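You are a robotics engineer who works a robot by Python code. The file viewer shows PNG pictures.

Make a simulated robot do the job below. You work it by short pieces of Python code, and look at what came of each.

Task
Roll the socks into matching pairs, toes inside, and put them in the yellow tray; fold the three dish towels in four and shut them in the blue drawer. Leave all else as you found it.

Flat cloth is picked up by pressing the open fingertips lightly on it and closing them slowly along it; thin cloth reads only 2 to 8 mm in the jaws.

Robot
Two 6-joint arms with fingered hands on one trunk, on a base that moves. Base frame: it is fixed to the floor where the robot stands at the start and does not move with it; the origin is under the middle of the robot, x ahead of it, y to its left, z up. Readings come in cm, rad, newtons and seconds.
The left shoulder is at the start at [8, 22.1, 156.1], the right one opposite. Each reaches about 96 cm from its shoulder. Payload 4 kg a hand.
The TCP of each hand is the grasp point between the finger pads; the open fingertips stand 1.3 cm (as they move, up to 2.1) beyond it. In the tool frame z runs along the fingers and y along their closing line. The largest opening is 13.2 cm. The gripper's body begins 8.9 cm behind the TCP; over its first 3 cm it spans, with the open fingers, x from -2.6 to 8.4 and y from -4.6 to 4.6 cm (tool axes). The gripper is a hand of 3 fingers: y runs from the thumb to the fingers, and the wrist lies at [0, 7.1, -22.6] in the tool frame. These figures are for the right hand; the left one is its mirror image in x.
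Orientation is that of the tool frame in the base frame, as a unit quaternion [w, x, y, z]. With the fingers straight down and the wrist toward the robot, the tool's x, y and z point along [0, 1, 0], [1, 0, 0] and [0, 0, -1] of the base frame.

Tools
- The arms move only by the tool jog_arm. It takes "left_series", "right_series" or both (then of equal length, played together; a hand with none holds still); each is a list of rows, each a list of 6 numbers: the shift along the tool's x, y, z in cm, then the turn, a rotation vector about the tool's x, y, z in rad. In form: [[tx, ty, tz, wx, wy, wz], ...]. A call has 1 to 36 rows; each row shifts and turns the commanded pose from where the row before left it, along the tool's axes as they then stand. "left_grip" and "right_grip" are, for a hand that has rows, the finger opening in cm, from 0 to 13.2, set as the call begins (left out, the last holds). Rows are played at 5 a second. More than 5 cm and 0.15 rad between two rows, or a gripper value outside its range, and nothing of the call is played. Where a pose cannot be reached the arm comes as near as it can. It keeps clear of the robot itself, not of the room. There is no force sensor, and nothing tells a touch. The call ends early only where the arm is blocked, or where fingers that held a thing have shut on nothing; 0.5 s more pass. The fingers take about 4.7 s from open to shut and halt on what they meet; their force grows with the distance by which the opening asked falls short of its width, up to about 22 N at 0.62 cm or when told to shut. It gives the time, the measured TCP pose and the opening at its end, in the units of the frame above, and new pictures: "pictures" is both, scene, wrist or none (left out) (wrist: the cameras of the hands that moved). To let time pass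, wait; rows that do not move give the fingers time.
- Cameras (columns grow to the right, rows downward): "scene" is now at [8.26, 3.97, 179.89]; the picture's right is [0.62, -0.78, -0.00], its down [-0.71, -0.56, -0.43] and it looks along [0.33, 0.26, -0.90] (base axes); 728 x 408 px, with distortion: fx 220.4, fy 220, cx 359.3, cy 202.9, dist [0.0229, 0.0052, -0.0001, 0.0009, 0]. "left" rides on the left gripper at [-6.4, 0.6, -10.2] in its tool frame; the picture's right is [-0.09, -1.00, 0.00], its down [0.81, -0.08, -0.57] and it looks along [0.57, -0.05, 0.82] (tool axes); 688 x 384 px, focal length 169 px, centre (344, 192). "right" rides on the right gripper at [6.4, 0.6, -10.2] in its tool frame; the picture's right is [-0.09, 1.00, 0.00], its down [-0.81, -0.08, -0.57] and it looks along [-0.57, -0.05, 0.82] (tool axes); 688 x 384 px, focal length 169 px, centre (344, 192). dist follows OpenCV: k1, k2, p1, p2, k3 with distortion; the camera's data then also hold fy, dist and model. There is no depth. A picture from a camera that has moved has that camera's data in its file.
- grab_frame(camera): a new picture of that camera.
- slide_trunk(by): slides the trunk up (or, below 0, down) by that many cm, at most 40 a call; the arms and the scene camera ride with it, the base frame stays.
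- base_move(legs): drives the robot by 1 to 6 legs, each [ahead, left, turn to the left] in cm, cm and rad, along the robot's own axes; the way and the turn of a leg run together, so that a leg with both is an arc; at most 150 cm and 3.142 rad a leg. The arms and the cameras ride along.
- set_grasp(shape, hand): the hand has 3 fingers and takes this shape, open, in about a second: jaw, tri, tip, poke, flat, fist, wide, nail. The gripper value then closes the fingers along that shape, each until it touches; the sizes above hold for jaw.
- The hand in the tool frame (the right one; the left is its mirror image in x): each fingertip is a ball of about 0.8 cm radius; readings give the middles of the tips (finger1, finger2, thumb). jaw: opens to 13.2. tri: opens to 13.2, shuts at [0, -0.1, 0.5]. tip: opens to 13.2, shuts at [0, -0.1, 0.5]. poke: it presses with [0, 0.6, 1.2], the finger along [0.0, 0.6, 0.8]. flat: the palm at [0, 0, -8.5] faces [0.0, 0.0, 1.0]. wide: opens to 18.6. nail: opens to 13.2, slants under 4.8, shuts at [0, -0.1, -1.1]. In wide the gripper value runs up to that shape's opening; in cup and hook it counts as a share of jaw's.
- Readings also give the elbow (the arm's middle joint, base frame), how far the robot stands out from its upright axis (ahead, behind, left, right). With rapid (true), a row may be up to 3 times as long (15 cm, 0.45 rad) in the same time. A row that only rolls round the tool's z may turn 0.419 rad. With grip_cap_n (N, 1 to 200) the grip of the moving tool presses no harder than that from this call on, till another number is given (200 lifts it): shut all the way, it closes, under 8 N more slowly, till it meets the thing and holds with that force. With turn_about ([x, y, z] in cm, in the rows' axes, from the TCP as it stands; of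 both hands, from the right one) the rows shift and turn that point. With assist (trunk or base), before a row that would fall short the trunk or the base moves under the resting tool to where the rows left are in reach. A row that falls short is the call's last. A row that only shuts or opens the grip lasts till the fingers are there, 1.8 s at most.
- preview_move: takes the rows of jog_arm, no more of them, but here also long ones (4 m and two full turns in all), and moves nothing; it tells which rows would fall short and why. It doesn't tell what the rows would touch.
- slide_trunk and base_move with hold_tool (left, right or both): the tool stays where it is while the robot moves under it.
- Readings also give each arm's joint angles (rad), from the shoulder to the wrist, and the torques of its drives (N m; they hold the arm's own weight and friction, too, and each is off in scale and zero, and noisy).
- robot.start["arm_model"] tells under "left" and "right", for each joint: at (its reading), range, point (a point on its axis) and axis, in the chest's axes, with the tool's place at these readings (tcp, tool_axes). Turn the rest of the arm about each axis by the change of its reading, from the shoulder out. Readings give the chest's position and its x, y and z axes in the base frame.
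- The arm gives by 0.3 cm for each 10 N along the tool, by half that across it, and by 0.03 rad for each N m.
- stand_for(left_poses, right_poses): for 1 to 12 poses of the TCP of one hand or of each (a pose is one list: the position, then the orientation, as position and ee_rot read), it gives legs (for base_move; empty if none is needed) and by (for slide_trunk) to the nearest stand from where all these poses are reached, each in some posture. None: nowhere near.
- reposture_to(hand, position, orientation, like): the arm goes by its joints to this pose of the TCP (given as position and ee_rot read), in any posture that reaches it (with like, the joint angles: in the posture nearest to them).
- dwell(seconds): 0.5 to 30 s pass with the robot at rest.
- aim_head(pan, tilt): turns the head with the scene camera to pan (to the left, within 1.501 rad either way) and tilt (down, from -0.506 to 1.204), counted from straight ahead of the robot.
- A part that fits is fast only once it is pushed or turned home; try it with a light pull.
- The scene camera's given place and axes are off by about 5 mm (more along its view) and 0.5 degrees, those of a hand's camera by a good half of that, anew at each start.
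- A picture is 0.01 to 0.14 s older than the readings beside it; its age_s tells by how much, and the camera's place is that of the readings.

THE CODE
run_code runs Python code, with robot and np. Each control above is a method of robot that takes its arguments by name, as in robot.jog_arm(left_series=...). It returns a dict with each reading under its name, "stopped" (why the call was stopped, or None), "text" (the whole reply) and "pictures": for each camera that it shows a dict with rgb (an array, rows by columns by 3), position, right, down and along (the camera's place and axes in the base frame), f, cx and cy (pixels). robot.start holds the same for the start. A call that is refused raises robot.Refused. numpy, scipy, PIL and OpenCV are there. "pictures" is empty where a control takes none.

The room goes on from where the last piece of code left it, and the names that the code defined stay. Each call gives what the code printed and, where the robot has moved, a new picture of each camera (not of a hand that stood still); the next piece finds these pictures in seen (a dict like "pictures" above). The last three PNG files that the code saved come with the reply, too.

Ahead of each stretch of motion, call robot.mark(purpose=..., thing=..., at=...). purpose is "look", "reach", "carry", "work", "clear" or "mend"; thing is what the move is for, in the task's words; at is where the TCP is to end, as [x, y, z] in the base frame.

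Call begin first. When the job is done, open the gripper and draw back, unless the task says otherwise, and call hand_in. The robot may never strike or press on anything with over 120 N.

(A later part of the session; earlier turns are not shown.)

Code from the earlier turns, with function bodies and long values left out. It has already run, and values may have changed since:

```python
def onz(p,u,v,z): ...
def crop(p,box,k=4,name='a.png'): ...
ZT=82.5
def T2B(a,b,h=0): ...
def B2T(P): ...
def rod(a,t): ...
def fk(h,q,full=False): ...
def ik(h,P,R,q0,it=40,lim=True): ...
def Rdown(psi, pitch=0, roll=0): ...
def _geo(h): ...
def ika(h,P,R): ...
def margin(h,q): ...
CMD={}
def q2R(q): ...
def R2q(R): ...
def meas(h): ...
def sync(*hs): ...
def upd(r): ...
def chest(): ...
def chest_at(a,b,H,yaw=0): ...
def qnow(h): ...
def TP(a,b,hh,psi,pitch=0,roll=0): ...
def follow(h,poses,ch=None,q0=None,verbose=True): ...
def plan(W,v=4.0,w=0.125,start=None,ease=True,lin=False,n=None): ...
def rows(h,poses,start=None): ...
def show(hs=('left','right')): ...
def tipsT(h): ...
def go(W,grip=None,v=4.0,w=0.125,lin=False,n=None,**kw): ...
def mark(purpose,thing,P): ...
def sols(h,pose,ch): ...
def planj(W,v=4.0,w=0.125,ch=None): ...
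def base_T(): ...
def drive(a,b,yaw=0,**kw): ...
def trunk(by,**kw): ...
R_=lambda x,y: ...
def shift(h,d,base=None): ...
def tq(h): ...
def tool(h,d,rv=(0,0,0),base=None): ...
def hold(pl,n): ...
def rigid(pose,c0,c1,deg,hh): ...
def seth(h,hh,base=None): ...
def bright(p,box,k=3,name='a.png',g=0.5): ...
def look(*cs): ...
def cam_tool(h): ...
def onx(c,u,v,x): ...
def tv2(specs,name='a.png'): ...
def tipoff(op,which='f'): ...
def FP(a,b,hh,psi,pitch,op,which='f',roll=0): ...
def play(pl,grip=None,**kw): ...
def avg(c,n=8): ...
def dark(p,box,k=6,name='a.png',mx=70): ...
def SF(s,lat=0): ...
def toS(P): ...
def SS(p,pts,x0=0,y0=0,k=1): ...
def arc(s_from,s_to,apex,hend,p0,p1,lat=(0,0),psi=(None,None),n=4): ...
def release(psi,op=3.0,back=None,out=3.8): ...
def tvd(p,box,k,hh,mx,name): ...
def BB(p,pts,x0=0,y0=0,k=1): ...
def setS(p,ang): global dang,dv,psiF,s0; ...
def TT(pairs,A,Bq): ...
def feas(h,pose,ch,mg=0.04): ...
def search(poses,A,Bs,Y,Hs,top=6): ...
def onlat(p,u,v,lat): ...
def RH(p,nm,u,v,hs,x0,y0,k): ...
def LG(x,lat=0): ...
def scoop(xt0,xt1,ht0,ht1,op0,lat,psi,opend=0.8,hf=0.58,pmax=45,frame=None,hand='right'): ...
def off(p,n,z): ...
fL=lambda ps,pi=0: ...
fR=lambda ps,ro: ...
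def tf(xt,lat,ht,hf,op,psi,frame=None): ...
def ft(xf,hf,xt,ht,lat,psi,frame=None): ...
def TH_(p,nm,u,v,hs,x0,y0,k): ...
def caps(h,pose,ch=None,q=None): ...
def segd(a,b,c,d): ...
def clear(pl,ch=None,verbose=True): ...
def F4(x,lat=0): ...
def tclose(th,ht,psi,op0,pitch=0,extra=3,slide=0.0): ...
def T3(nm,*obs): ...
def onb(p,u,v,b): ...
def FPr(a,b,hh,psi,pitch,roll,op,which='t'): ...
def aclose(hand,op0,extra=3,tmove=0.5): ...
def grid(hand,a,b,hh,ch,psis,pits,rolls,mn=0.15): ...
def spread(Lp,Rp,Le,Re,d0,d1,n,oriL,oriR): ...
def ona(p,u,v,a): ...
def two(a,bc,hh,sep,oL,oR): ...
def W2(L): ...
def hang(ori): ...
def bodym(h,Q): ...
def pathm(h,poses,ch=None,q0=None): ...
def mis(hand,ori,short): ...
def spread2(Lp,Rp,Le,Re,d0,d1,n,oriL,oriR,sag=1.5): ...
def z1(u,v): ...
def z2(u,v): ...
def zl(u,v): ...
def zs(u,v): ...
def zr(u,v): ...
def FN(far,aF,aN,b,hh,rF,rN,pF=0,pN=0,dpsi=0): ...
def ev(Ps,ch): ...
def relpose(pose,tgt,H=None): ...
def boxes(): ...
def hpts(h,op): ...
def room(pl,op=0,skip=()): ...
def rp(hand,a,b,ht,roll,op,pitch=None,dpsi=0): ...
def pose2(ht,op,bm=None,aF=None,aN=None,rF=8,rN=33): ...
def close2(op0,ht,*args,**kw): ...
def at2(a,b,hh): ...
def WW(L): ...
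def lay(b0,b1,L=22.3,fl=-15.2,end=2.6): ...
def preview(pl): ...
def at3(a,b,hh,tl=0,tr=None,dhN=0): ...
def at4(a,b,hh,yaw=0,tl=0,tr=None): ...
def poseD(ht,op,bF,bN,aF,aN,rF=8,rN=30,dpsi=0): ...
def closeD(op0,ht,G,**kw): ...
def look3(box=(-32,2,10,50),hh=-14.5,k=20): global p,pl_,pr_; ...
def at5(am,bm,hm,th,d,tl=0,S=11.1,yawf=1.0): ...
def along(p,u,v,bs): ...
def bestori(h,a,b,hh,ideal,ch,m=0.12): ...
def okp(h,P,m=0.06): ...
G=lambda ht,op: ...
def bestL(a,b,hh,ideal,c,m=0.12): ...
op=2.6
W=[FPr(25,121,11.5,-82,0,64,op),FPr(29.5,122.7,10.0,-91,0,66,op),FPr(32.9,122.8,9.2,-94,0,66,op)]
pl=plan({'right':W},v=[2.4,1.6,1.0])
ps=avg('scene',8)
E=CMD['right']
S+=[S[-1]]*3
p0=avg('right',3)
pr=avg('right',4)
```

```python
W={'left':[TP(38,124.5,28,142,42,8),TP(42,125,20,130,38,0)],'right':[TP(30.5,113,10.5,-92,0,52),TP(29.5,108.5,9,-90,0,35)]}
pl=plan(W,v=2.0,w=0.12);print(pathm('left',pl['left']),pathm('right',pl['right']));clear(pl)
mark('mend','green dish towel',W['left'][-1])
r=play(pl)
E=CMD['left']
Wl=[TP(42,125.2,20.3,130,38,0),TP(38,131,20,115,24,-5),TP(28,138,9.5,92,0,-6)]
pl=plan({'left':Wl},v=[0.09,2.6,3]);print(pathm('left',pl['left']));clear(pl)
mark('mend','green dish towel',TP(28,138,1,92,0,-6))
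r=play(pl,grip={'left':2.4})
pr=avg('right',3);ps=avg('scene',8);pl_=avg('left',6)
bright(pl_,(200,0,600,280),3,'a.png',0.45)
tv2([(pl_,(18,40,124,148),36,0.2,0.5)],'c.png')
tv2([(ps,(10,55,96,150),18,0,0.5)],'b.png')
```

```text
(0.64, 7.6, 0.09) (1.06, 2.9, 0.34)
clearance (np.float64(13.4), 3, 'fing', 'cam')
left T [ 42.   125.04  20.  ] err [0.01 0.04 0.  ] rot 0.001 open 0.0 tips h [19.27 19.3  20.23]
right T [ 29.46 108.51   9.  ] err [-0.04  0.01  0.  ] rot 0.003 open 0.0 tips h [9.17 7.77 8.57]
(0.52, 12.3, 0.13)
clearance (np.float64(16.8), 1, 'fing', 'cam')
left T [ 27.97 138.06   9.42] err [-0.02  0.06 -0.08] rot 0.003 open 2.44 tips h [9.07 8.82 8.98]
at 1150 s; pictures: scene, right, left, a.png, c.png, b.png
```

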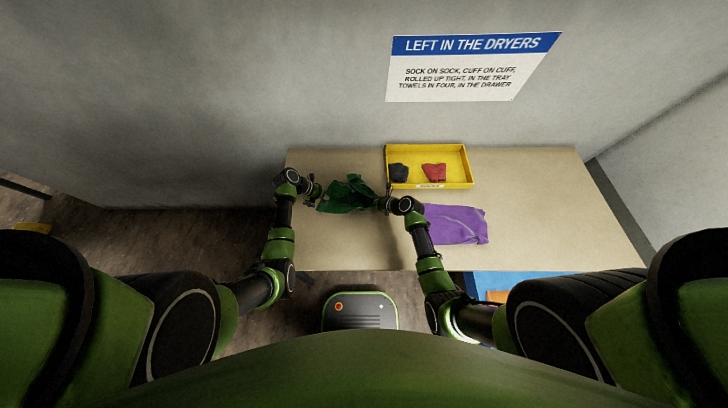

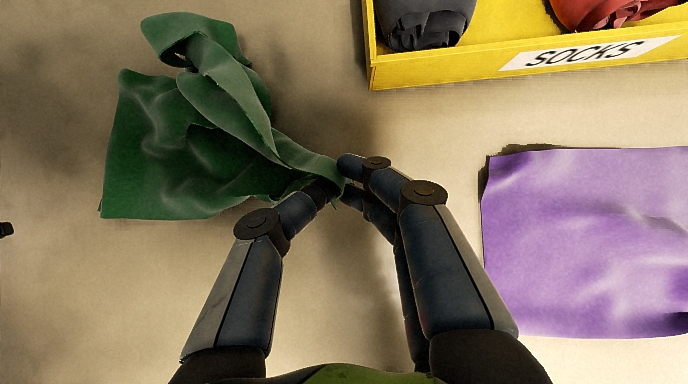

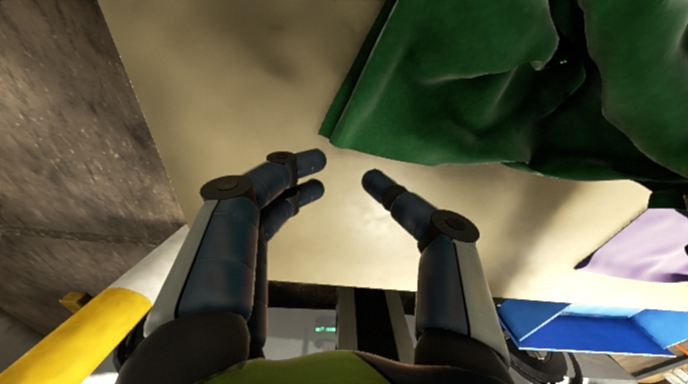

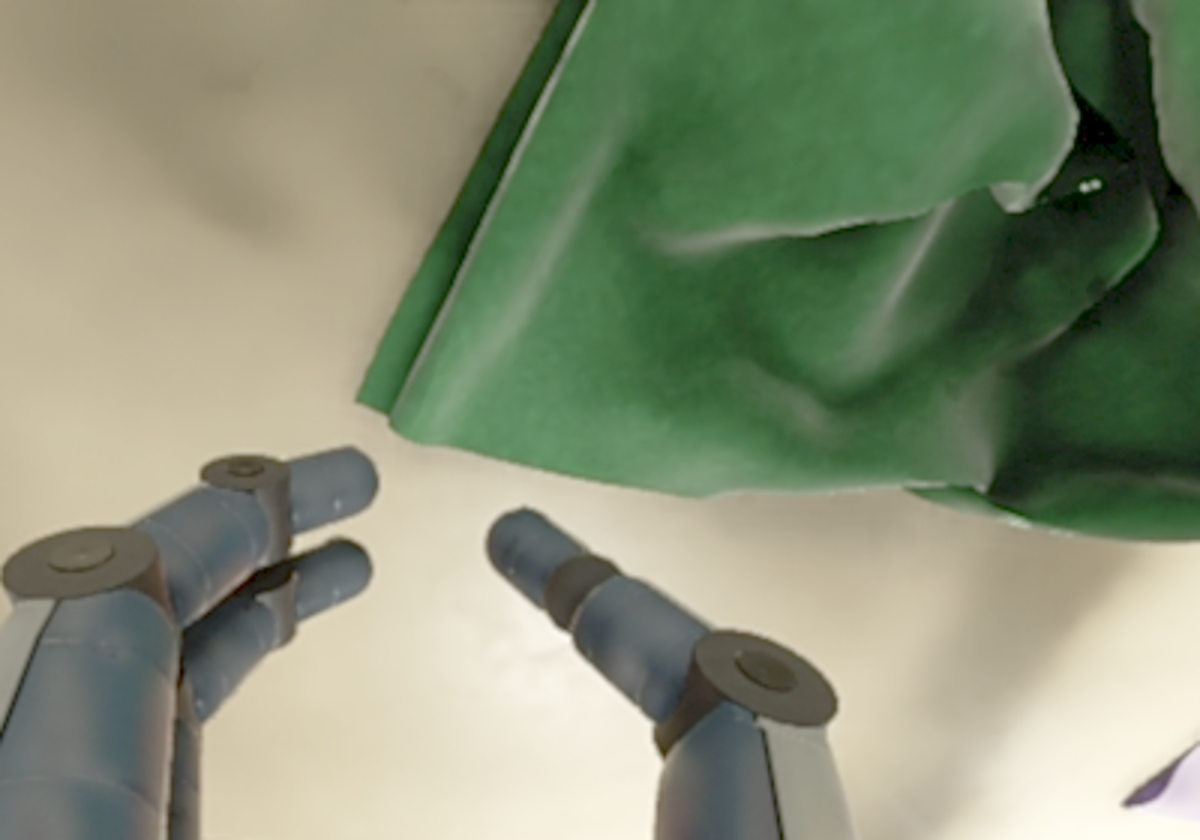

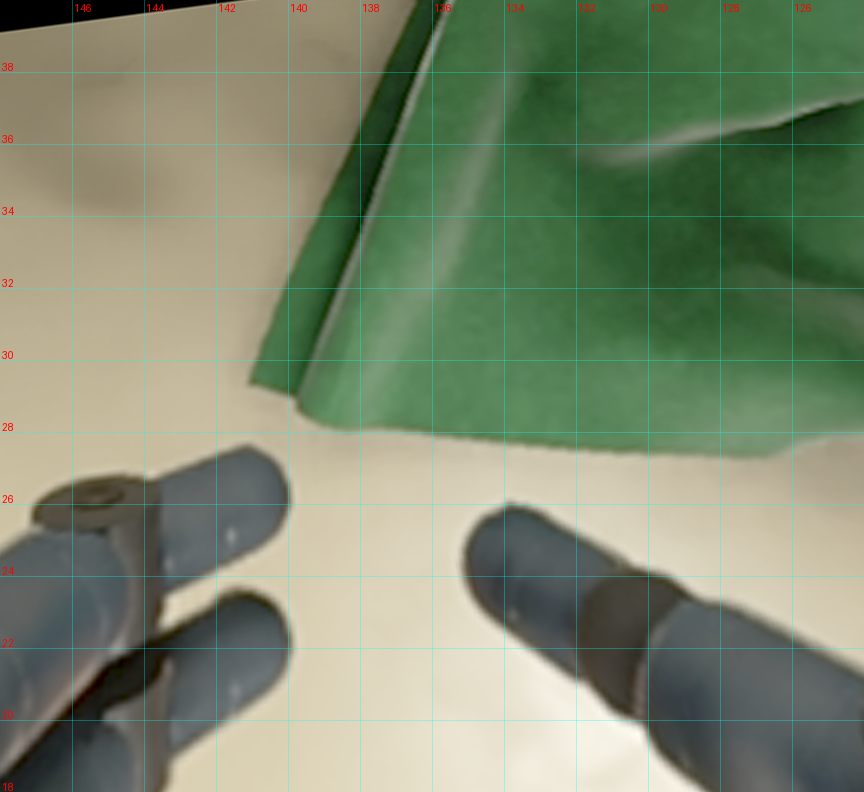

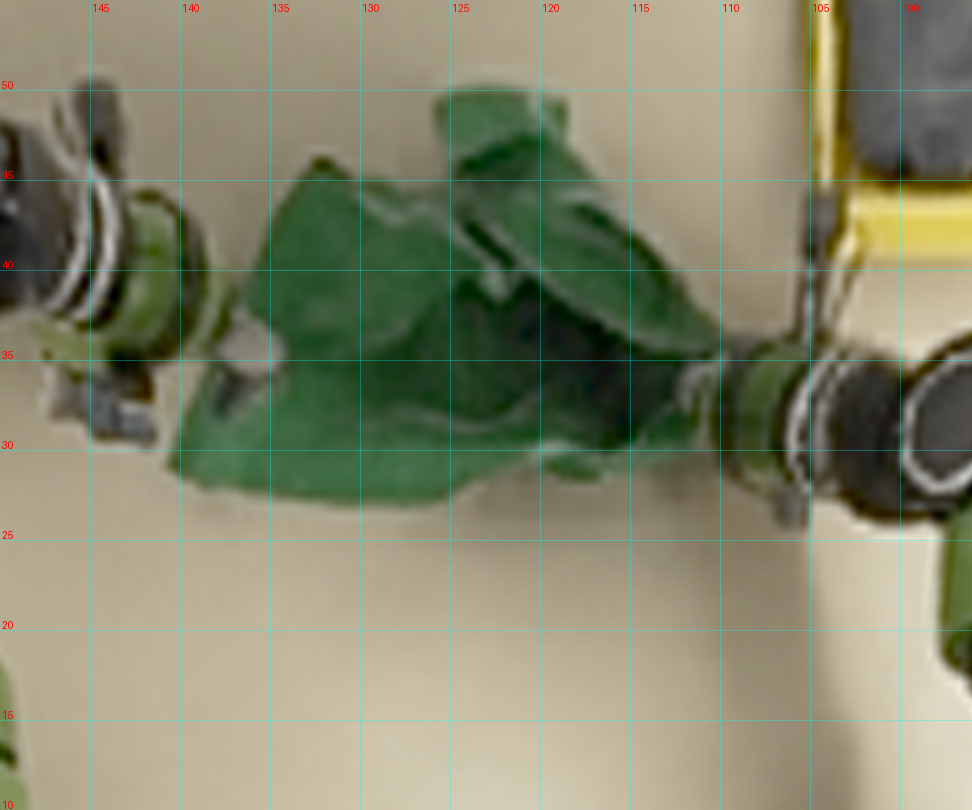

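```python
G=lambda ht,op: rp('left',30.2,138.2,ht,3,op,dpsi=-11)
pl=plan({'left':[G(3,2.6),G(0.35,2.6)]},v=[2,0.8]);print(pathm('left',pl['left']))
r=play(pl,grip={'left':2.6});print(tipsT('left'))
S=[G(0.33,max(0,2.6-0.56*k)) for k in range(1,6)];S+=[S[-1]]*3
r=play({'left':S},grip={'left':0},grip_cap_n=14);print(tipsT('left'))
r=go({'left':[shift('left',[0,0,1.5]),shift('left',[-0.5,0.3,7])]},v=[0.6,1.6])
pl_=avg('left',4);bright(pl_,(200,0,600,280),3,'a.png',0.45)
```

```text
(0.53, 13.4, 0.15)
left T [ 30.26 138.37   1.01] err [0.09 0.12 0.15] rot 0.008 open 2.57 tips h [0.59 0.5  0.54]
[[ 31.88 140.22   0.59]
 [ 29.43 140.72   0.5 ]
 [ 29.95 136.18   0.54]]
left T [ 30.34 138.35   1.05] err [0.17 0.09 0.21] rot 0.009 open 0.0 tips h [0.55 0.49 0.72]
[[ 31.63 138.6    0.55]
 [ 29.3  139.27   0.49]
 [ 30.21 137.59   0.72]]
left T [ 29.67 138.64   7.8 ] err [-0.    0.09 -0.04] rot 0.008 open 0.0 tips h [7.29 7.24 7.47]
at 1157 s; pictures: scene, left, a.png
```

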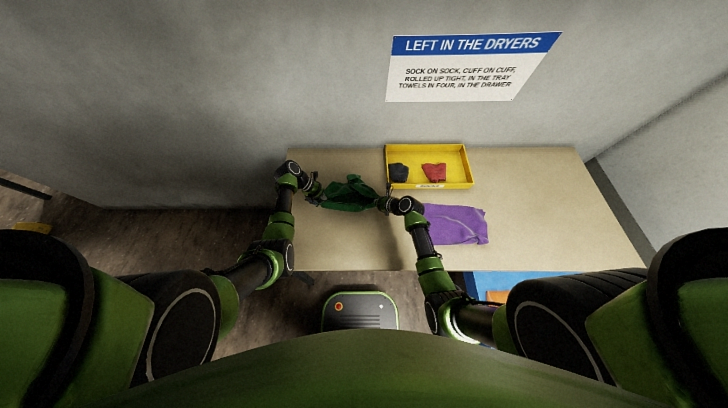

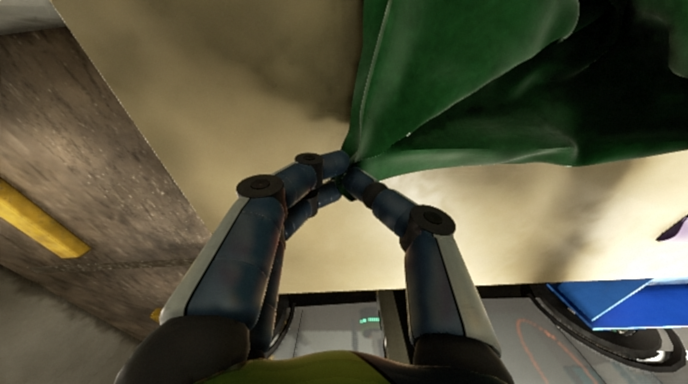

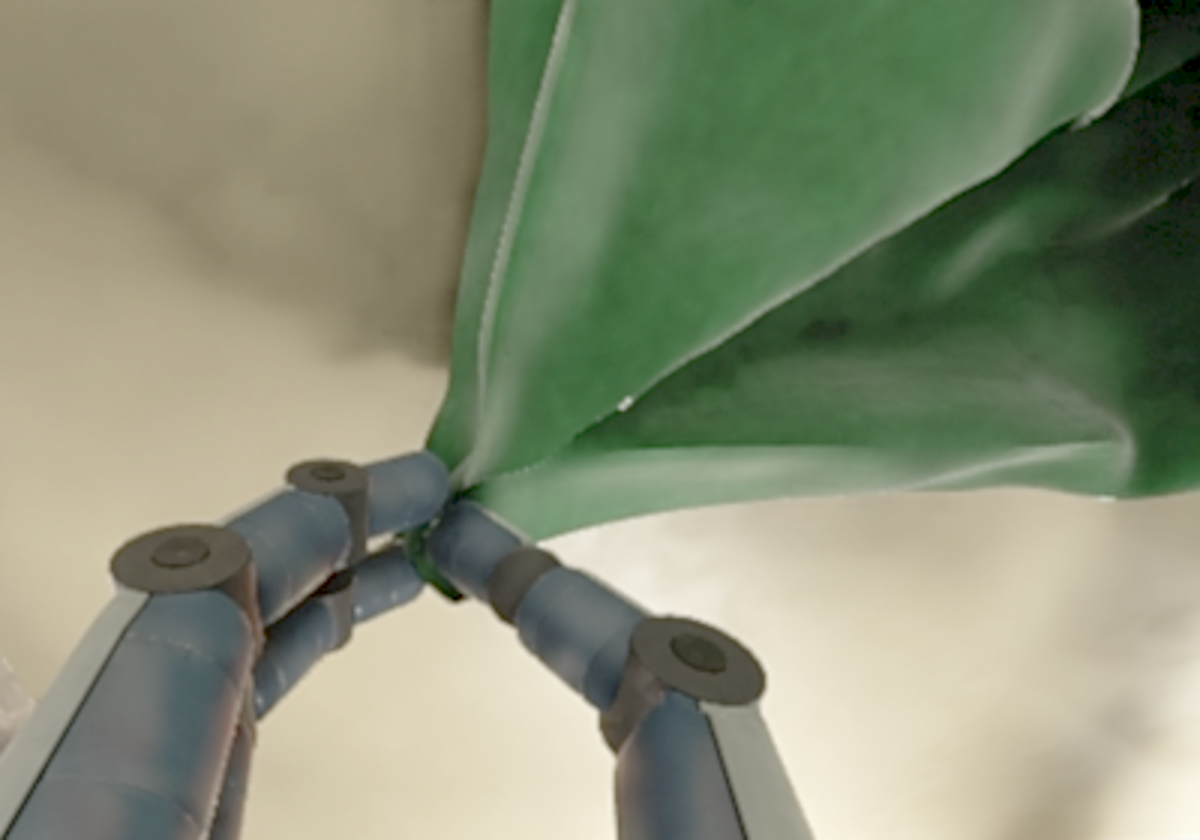

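```python
bc=121.5;sep=35.5
W={'left':[TP(27,139,20,86,6,-12),TP(22,139.2,29,90,10,-18),TP(18,bc+sep/2,35,92,12,-22)],'right':[TP(27,106,20,-90,4,28),TP(22,104.5,29,-88,7,24),TP(18,bc-sep/2,35,-85,10,24)]}
pl=plan(W,v=2.0);print(pathm('left',pl['left']),pathm('right',pl['right']))
mark('mend','green dish towel',W['left'][-1])
r=play(pl);upd(robot.dwell(seconds=1.5))
pr=avg('right',4);ps=avg('scene',8);pl_=avg('left',4)
bright(pr,(0,90,430,260),3,'a.png',0.45);bright(ps,(285,170,435,240),9,'b.png',0.45);bright(pl_,(280,90,688,250),3,'c.png',0.45)
```

```text
(0.14, 3.2, 0.1) (0.17, 3.2, 0.06)
left T [ 17.86 139.13  34.92] err [-0.16 -0.1  -0.08] rot 0.006 open 0.0 tips h [34.75 33.87 34.67]
right T [ 17.94 103.93  35.03] err [-0.04  0.19  0.03] rot 0.005 open 0.0 tips h [34.83 34.01 34.65]
at 1165 s; pictures: scene, right, left, a.png, b.png, c.png
```

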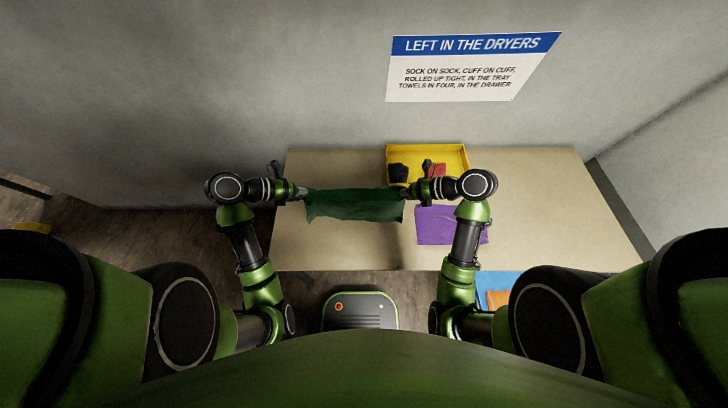

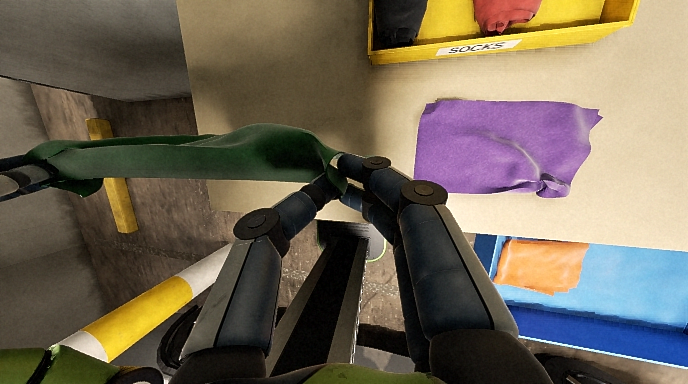

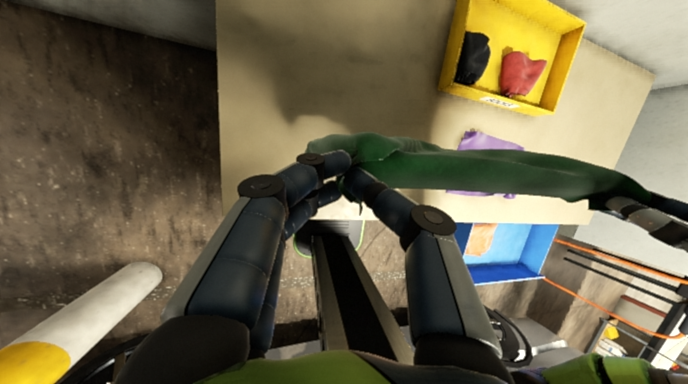

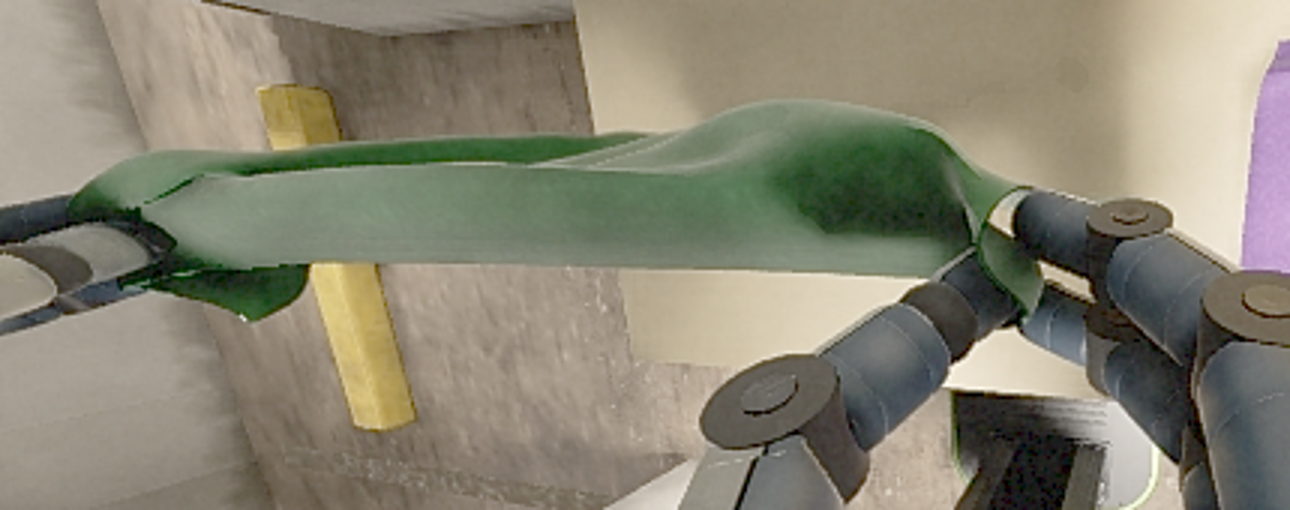

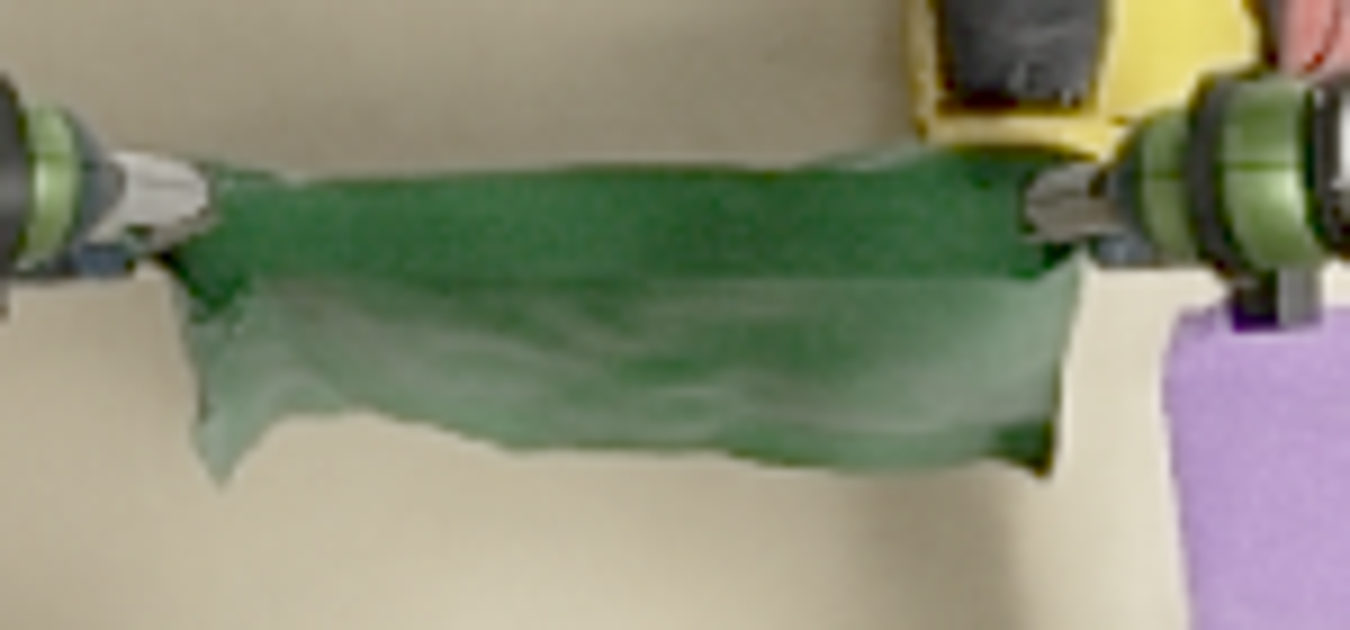

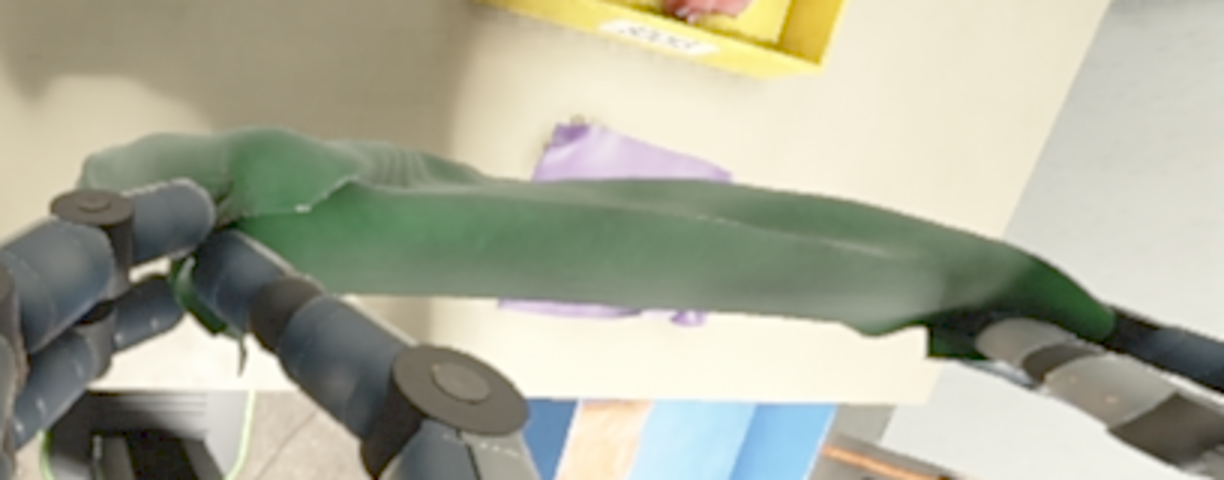

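```python
for nm,u,v in [('botL',222,488),('botR',1047,475),('mid',650,450)]:
    print(nm,[B2T(onz(ps,285+u/9,170+v/9,ZT+hh)).round(1) for hh in (1,3,5,7)])
sep=35.0
LW=[two(16,bc,31,sep,(92,11,-21),(-85,9,22)),two(17.5,bc,28,sep,(92,10,-19),(-85,8,20)),two(21.5,bc,24,sep,(92,10,-15),(-85,8,15)),two(27.5,bc,18.5,sep,(92,10,-10),(-85,8,10))]
pl=plan(W2(LW),v=1.7);print(pathm('left',pl['left']),pathm('right',pl['right']))
mark('mend','green dish towel',LW[-1][0])
r=play(pl)
pr=avg('right',3);ps=avg('scene',8);pl_=avg('left',3)
bright(ps,(290,160,440,260),8,'a.png',0.5)
tv2([(pr,(0,45,92,148),14,0,0.5),(pl_,(0,45,92,148),14,0,0.5)],'c.png')
tv2([(ps,(0,45,92,148),18,0,0.5)],'b.png')
```

```text
botL [array([ 20.7, 142.4,   1. ]), array([ 19.9, 141.9,   3. ]), array([ 19.1, 141.4,   5. ]), array([ 18.3, 141. ,   7. ])]
botR [array([21.3, 99.4,  1. ]), array([20.5, 99.8,  3. ]), array([ 19.7, 100.2,   5. ]), array([ 18.9, 100.6,   7. ])]
mid [array([ 22.8, 120.1,   1. ]), array([ 21.9, 120.1,   3. ]), array([ 21.1, 120.1,   5. ]), array([ 20.3, 120.1,   7. ])]
(0.15, 2.1, 0.08) (0.18, 2.8, 0.08)
left T [ 27.41 139.02  18.54] err [-0.09  0.03  0.04] rot 0.007 open 0.0 tips h [18.1  17.72 18.24]
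right T [ 27.44 104.17  18.6 ] err [-0.04  0.18  0.1 ] rot 0.007 open 0.0 tips h [18.11 17.81 18.16]
at 1169 s; pictures: scene, right, left, a.png, c.png, b.png
```

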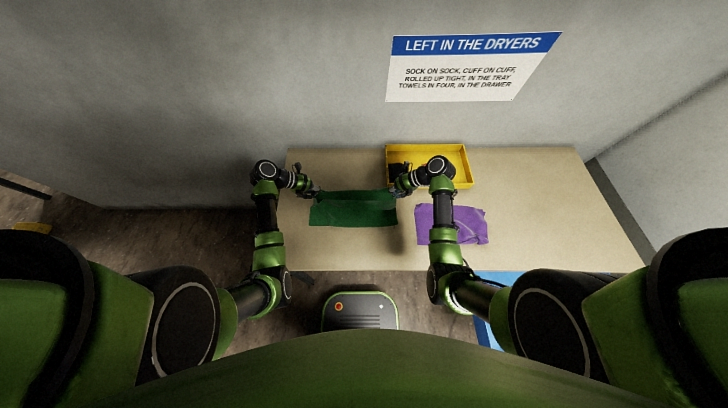

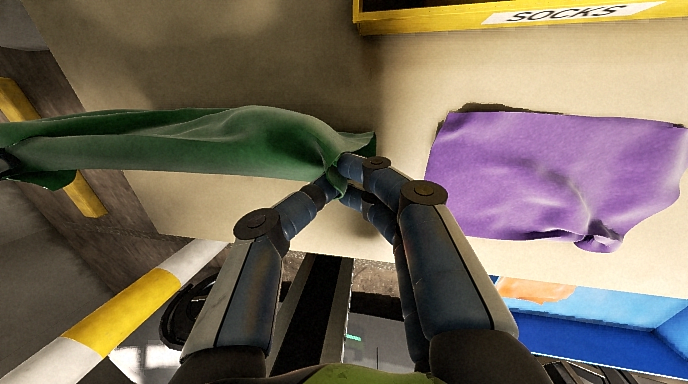

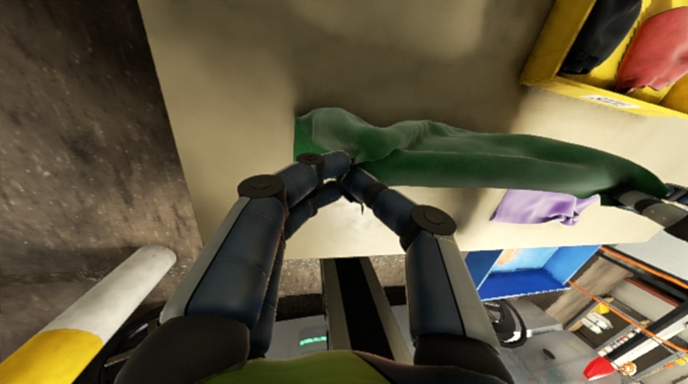

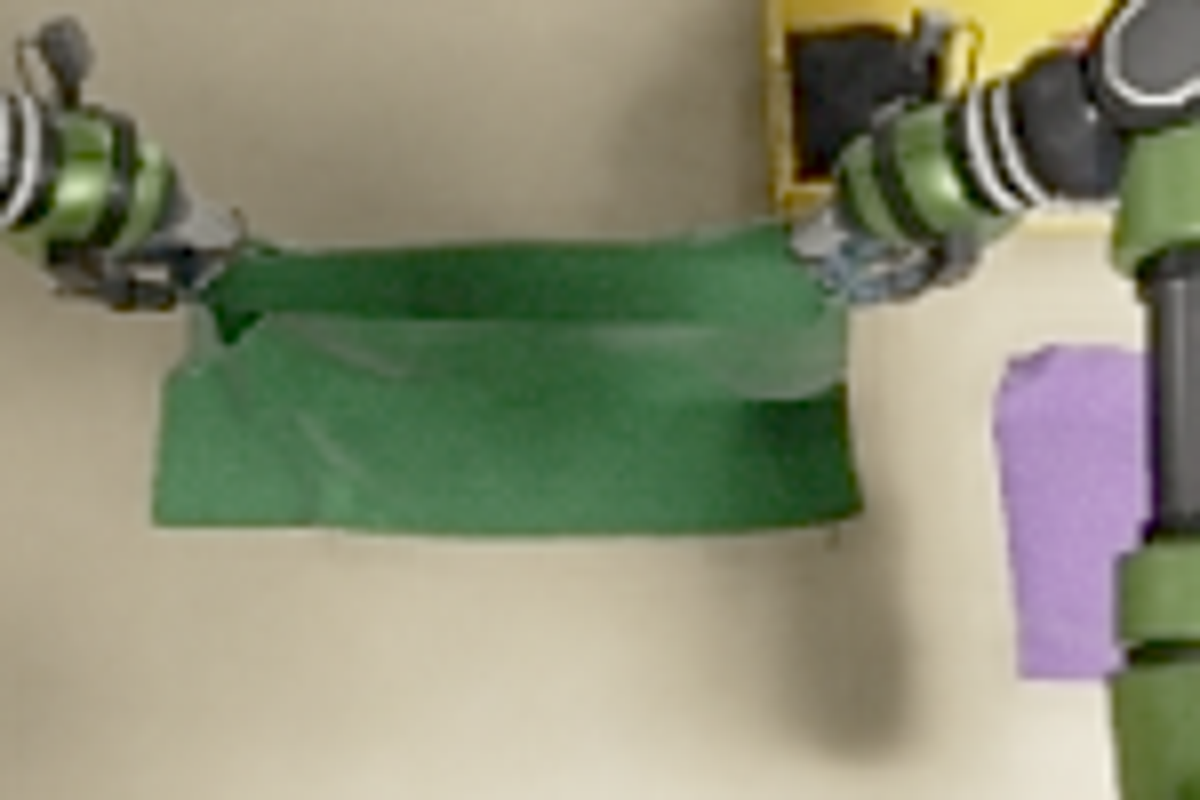

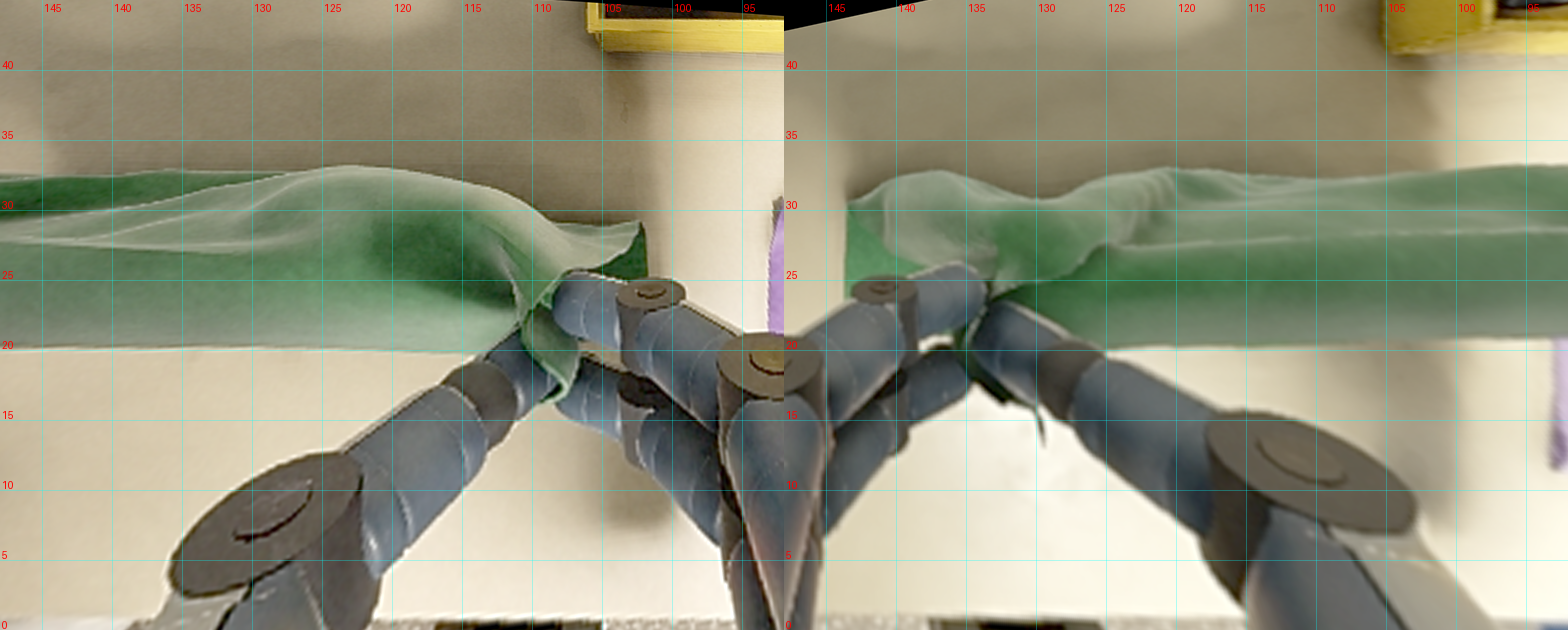

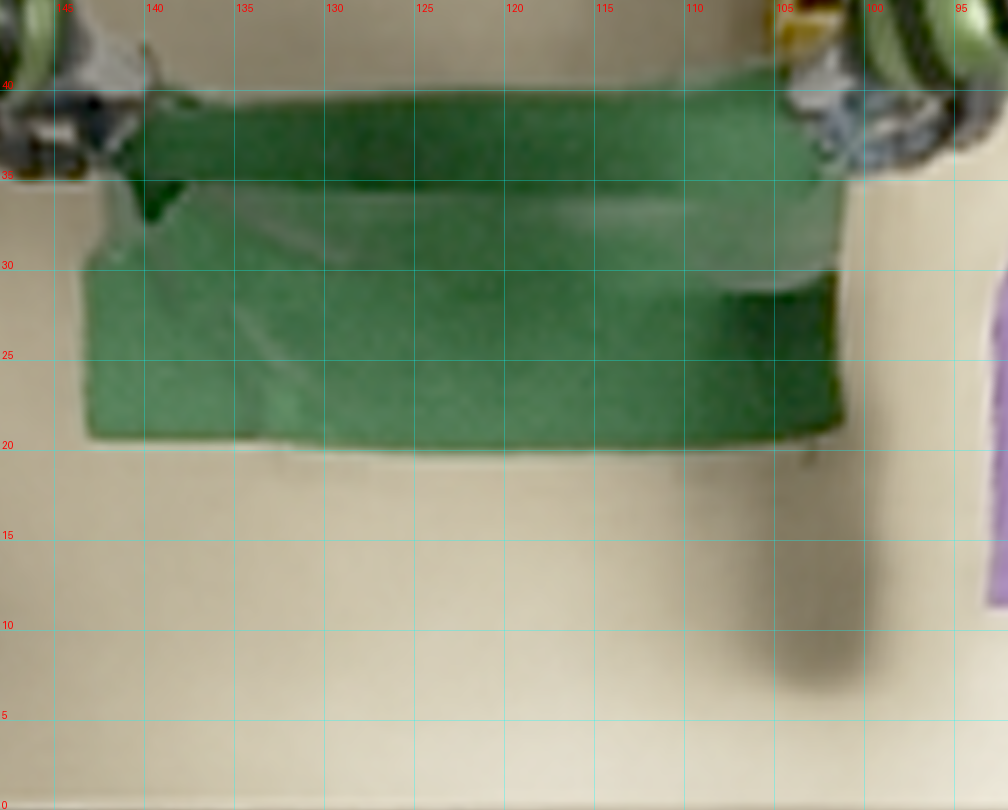

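```python
bc=121.6
LW=[two(32,bc,16,sep,(92,10,-8),(-85,8,8)),two(36.5,bc,13,sep,(92,10,-8),(-85,8,8))]
pl=plan(W2(LW),v=1.8)
LW2=[two(32,bc,13.2,sep,(92,10,-12),(-85,8,12)),two(27.5,bc,10.8,sep,(92,10,-16),(-85,8,16)),two(24.3,bc,6.8,sep,(92,10,-18),(-85,8,20))]
pl2=plan(W2(LW2),v=1.7,start={h:pl[h][-1] for h in pl})
full={h:pl[h]+pl2[h] for h in pl};print(pathm('left',full['left']),pathm('right',full['right']))
mark('mend','green dish towel',LW2[-1][0])
r=play(full)
pr=avg('right',4);ps=avg('scene',8);pl_=avg('left',4)
bright(ps,(290,170,440,250),9,'a.png',0.5)
tv2([(pr,(12,42,95,122),26,0,0.5),(pl_,(12,42,120,148),26,0,0.5)],'c.png')
tv2([(ps,(10,45,92,148),20,0,0.5)],'b.png')
```

```text
(0.34, 5.4, 0.11) (0.33, 5.3, 0.11)
left T [ 24.31 139.06   6.81] err [ 0.01 -0.04  0.01] rot 0.006 open 0.0 tips h [6.55 5.85 6.52]
right T [ 24.28 104.22   6.87] err [-0.01  0.12  0.07] rot 0.004 open 0.0 tips h [6.6  5.92 6.45]
at 1173 s; pictures: scene, right, left, a.png, c.png, b.png
```

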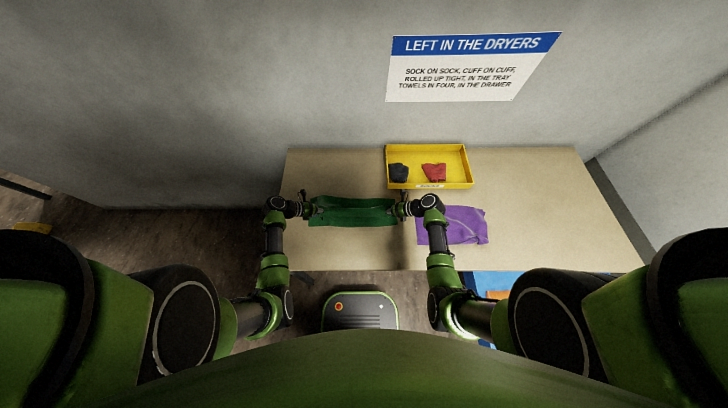

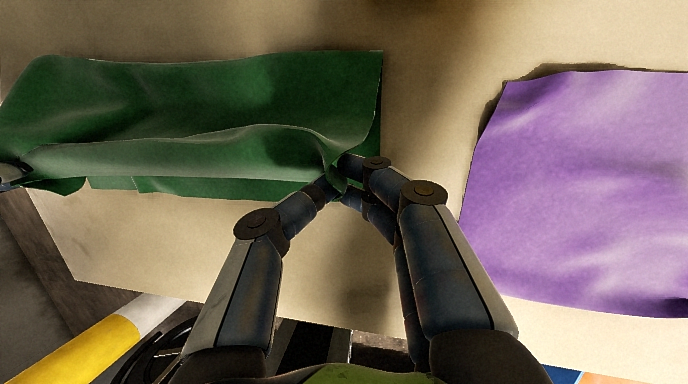

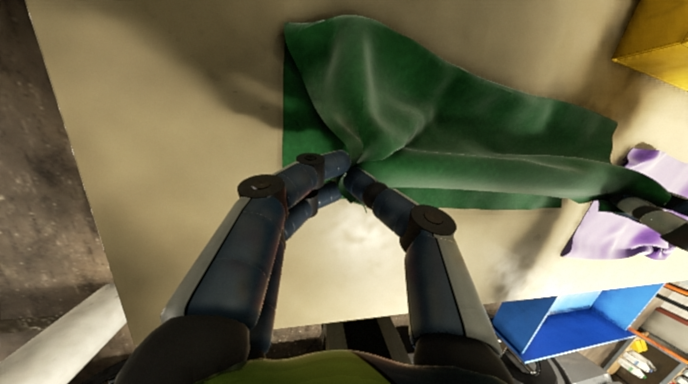

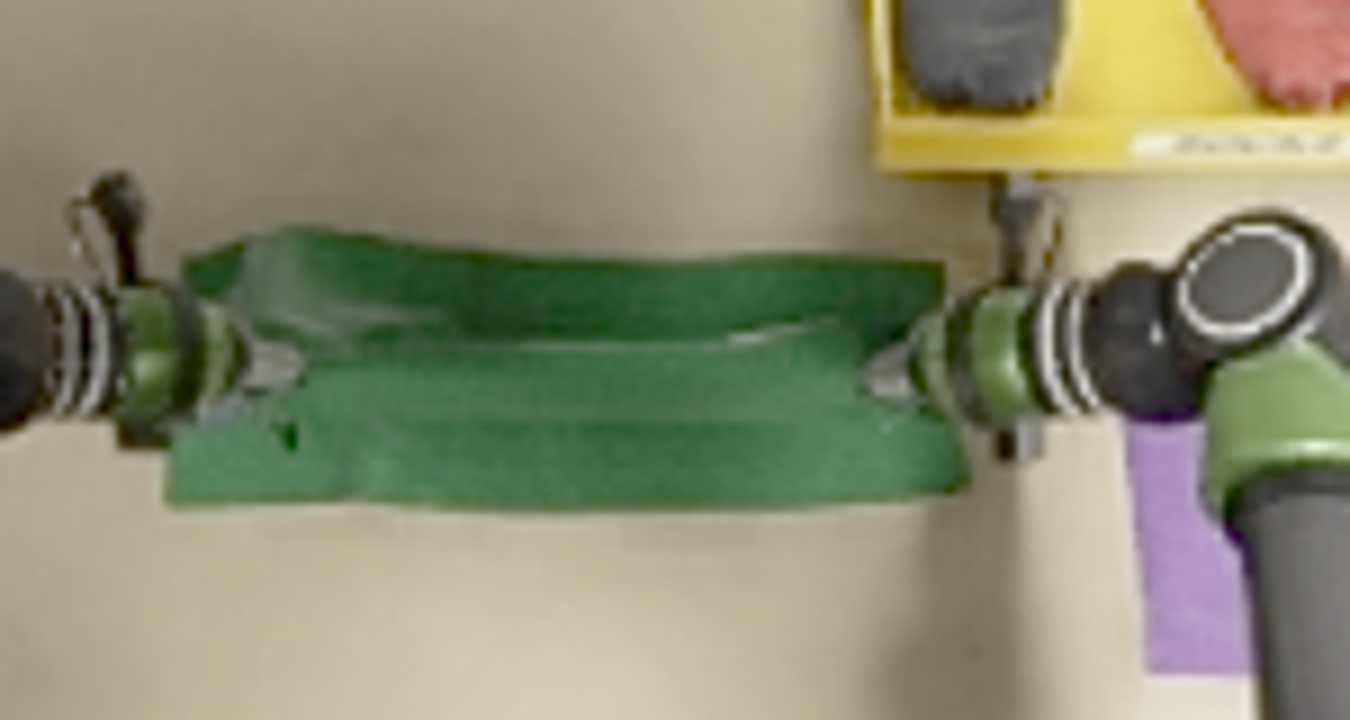

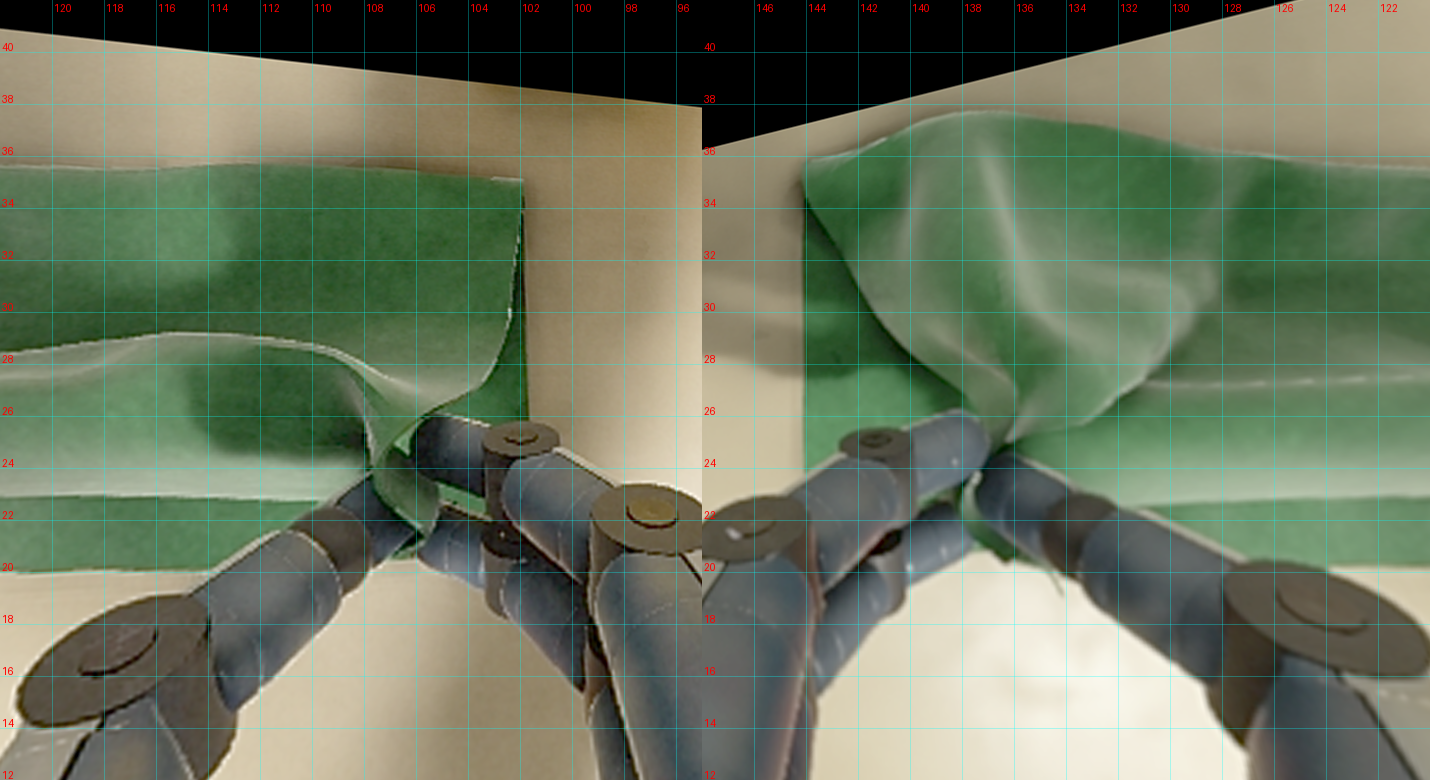

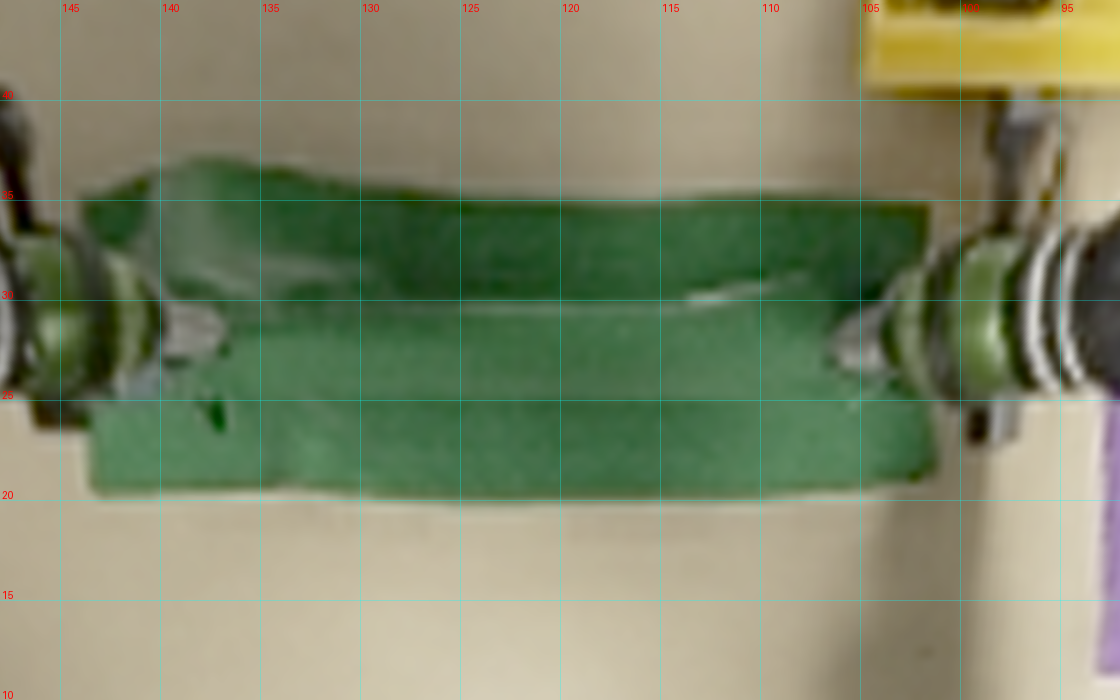

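```python
bc=121.7
LW=[two(22.3,bc,4.6,sep,(92,10,-18),(-85,8,22)),two(21.0,bc,2.6,sep,(92,10,-18),(-85,8,24))]
pl=plan(W2(LW),v=1.0);print(pathm('left',pl['left']),pathm('right',pl['right']))
mark('mend','green dish towel',LW[-1][0])
r=play(pl)
pr=avg('right',4);ps=avg('scene',8);pl_=avg('left',6)
bright(pl_,(220,20,560,280),4,'a.png',0.45)
tv2([(pr,(12,40,95,122),26,0.3,0.5),(pl_,(12,40,120,148),26,0.3,0.5)],'c.png')
tv2([(ps,(10,45,92,148),20,0.3,0.5)],'b.png')
```

```text
(0.63, 3.8, 0.02) (0.67, 3.3, 0.04)
left T [ 21.   139.19   2.59] err [ 0.   -0.01 -0.01] rot 0.006 open 0.0 tips h [2.33 1.63 2.3 ]
right T [ 21.   104.35   2.75] err [0.02 0.15 0.15] rot 0.006 open 0.0 tips h [2.57 1.74 2.35]
at 1175 s; pictures: scene, right, left, a.png, c.png, b.png
```

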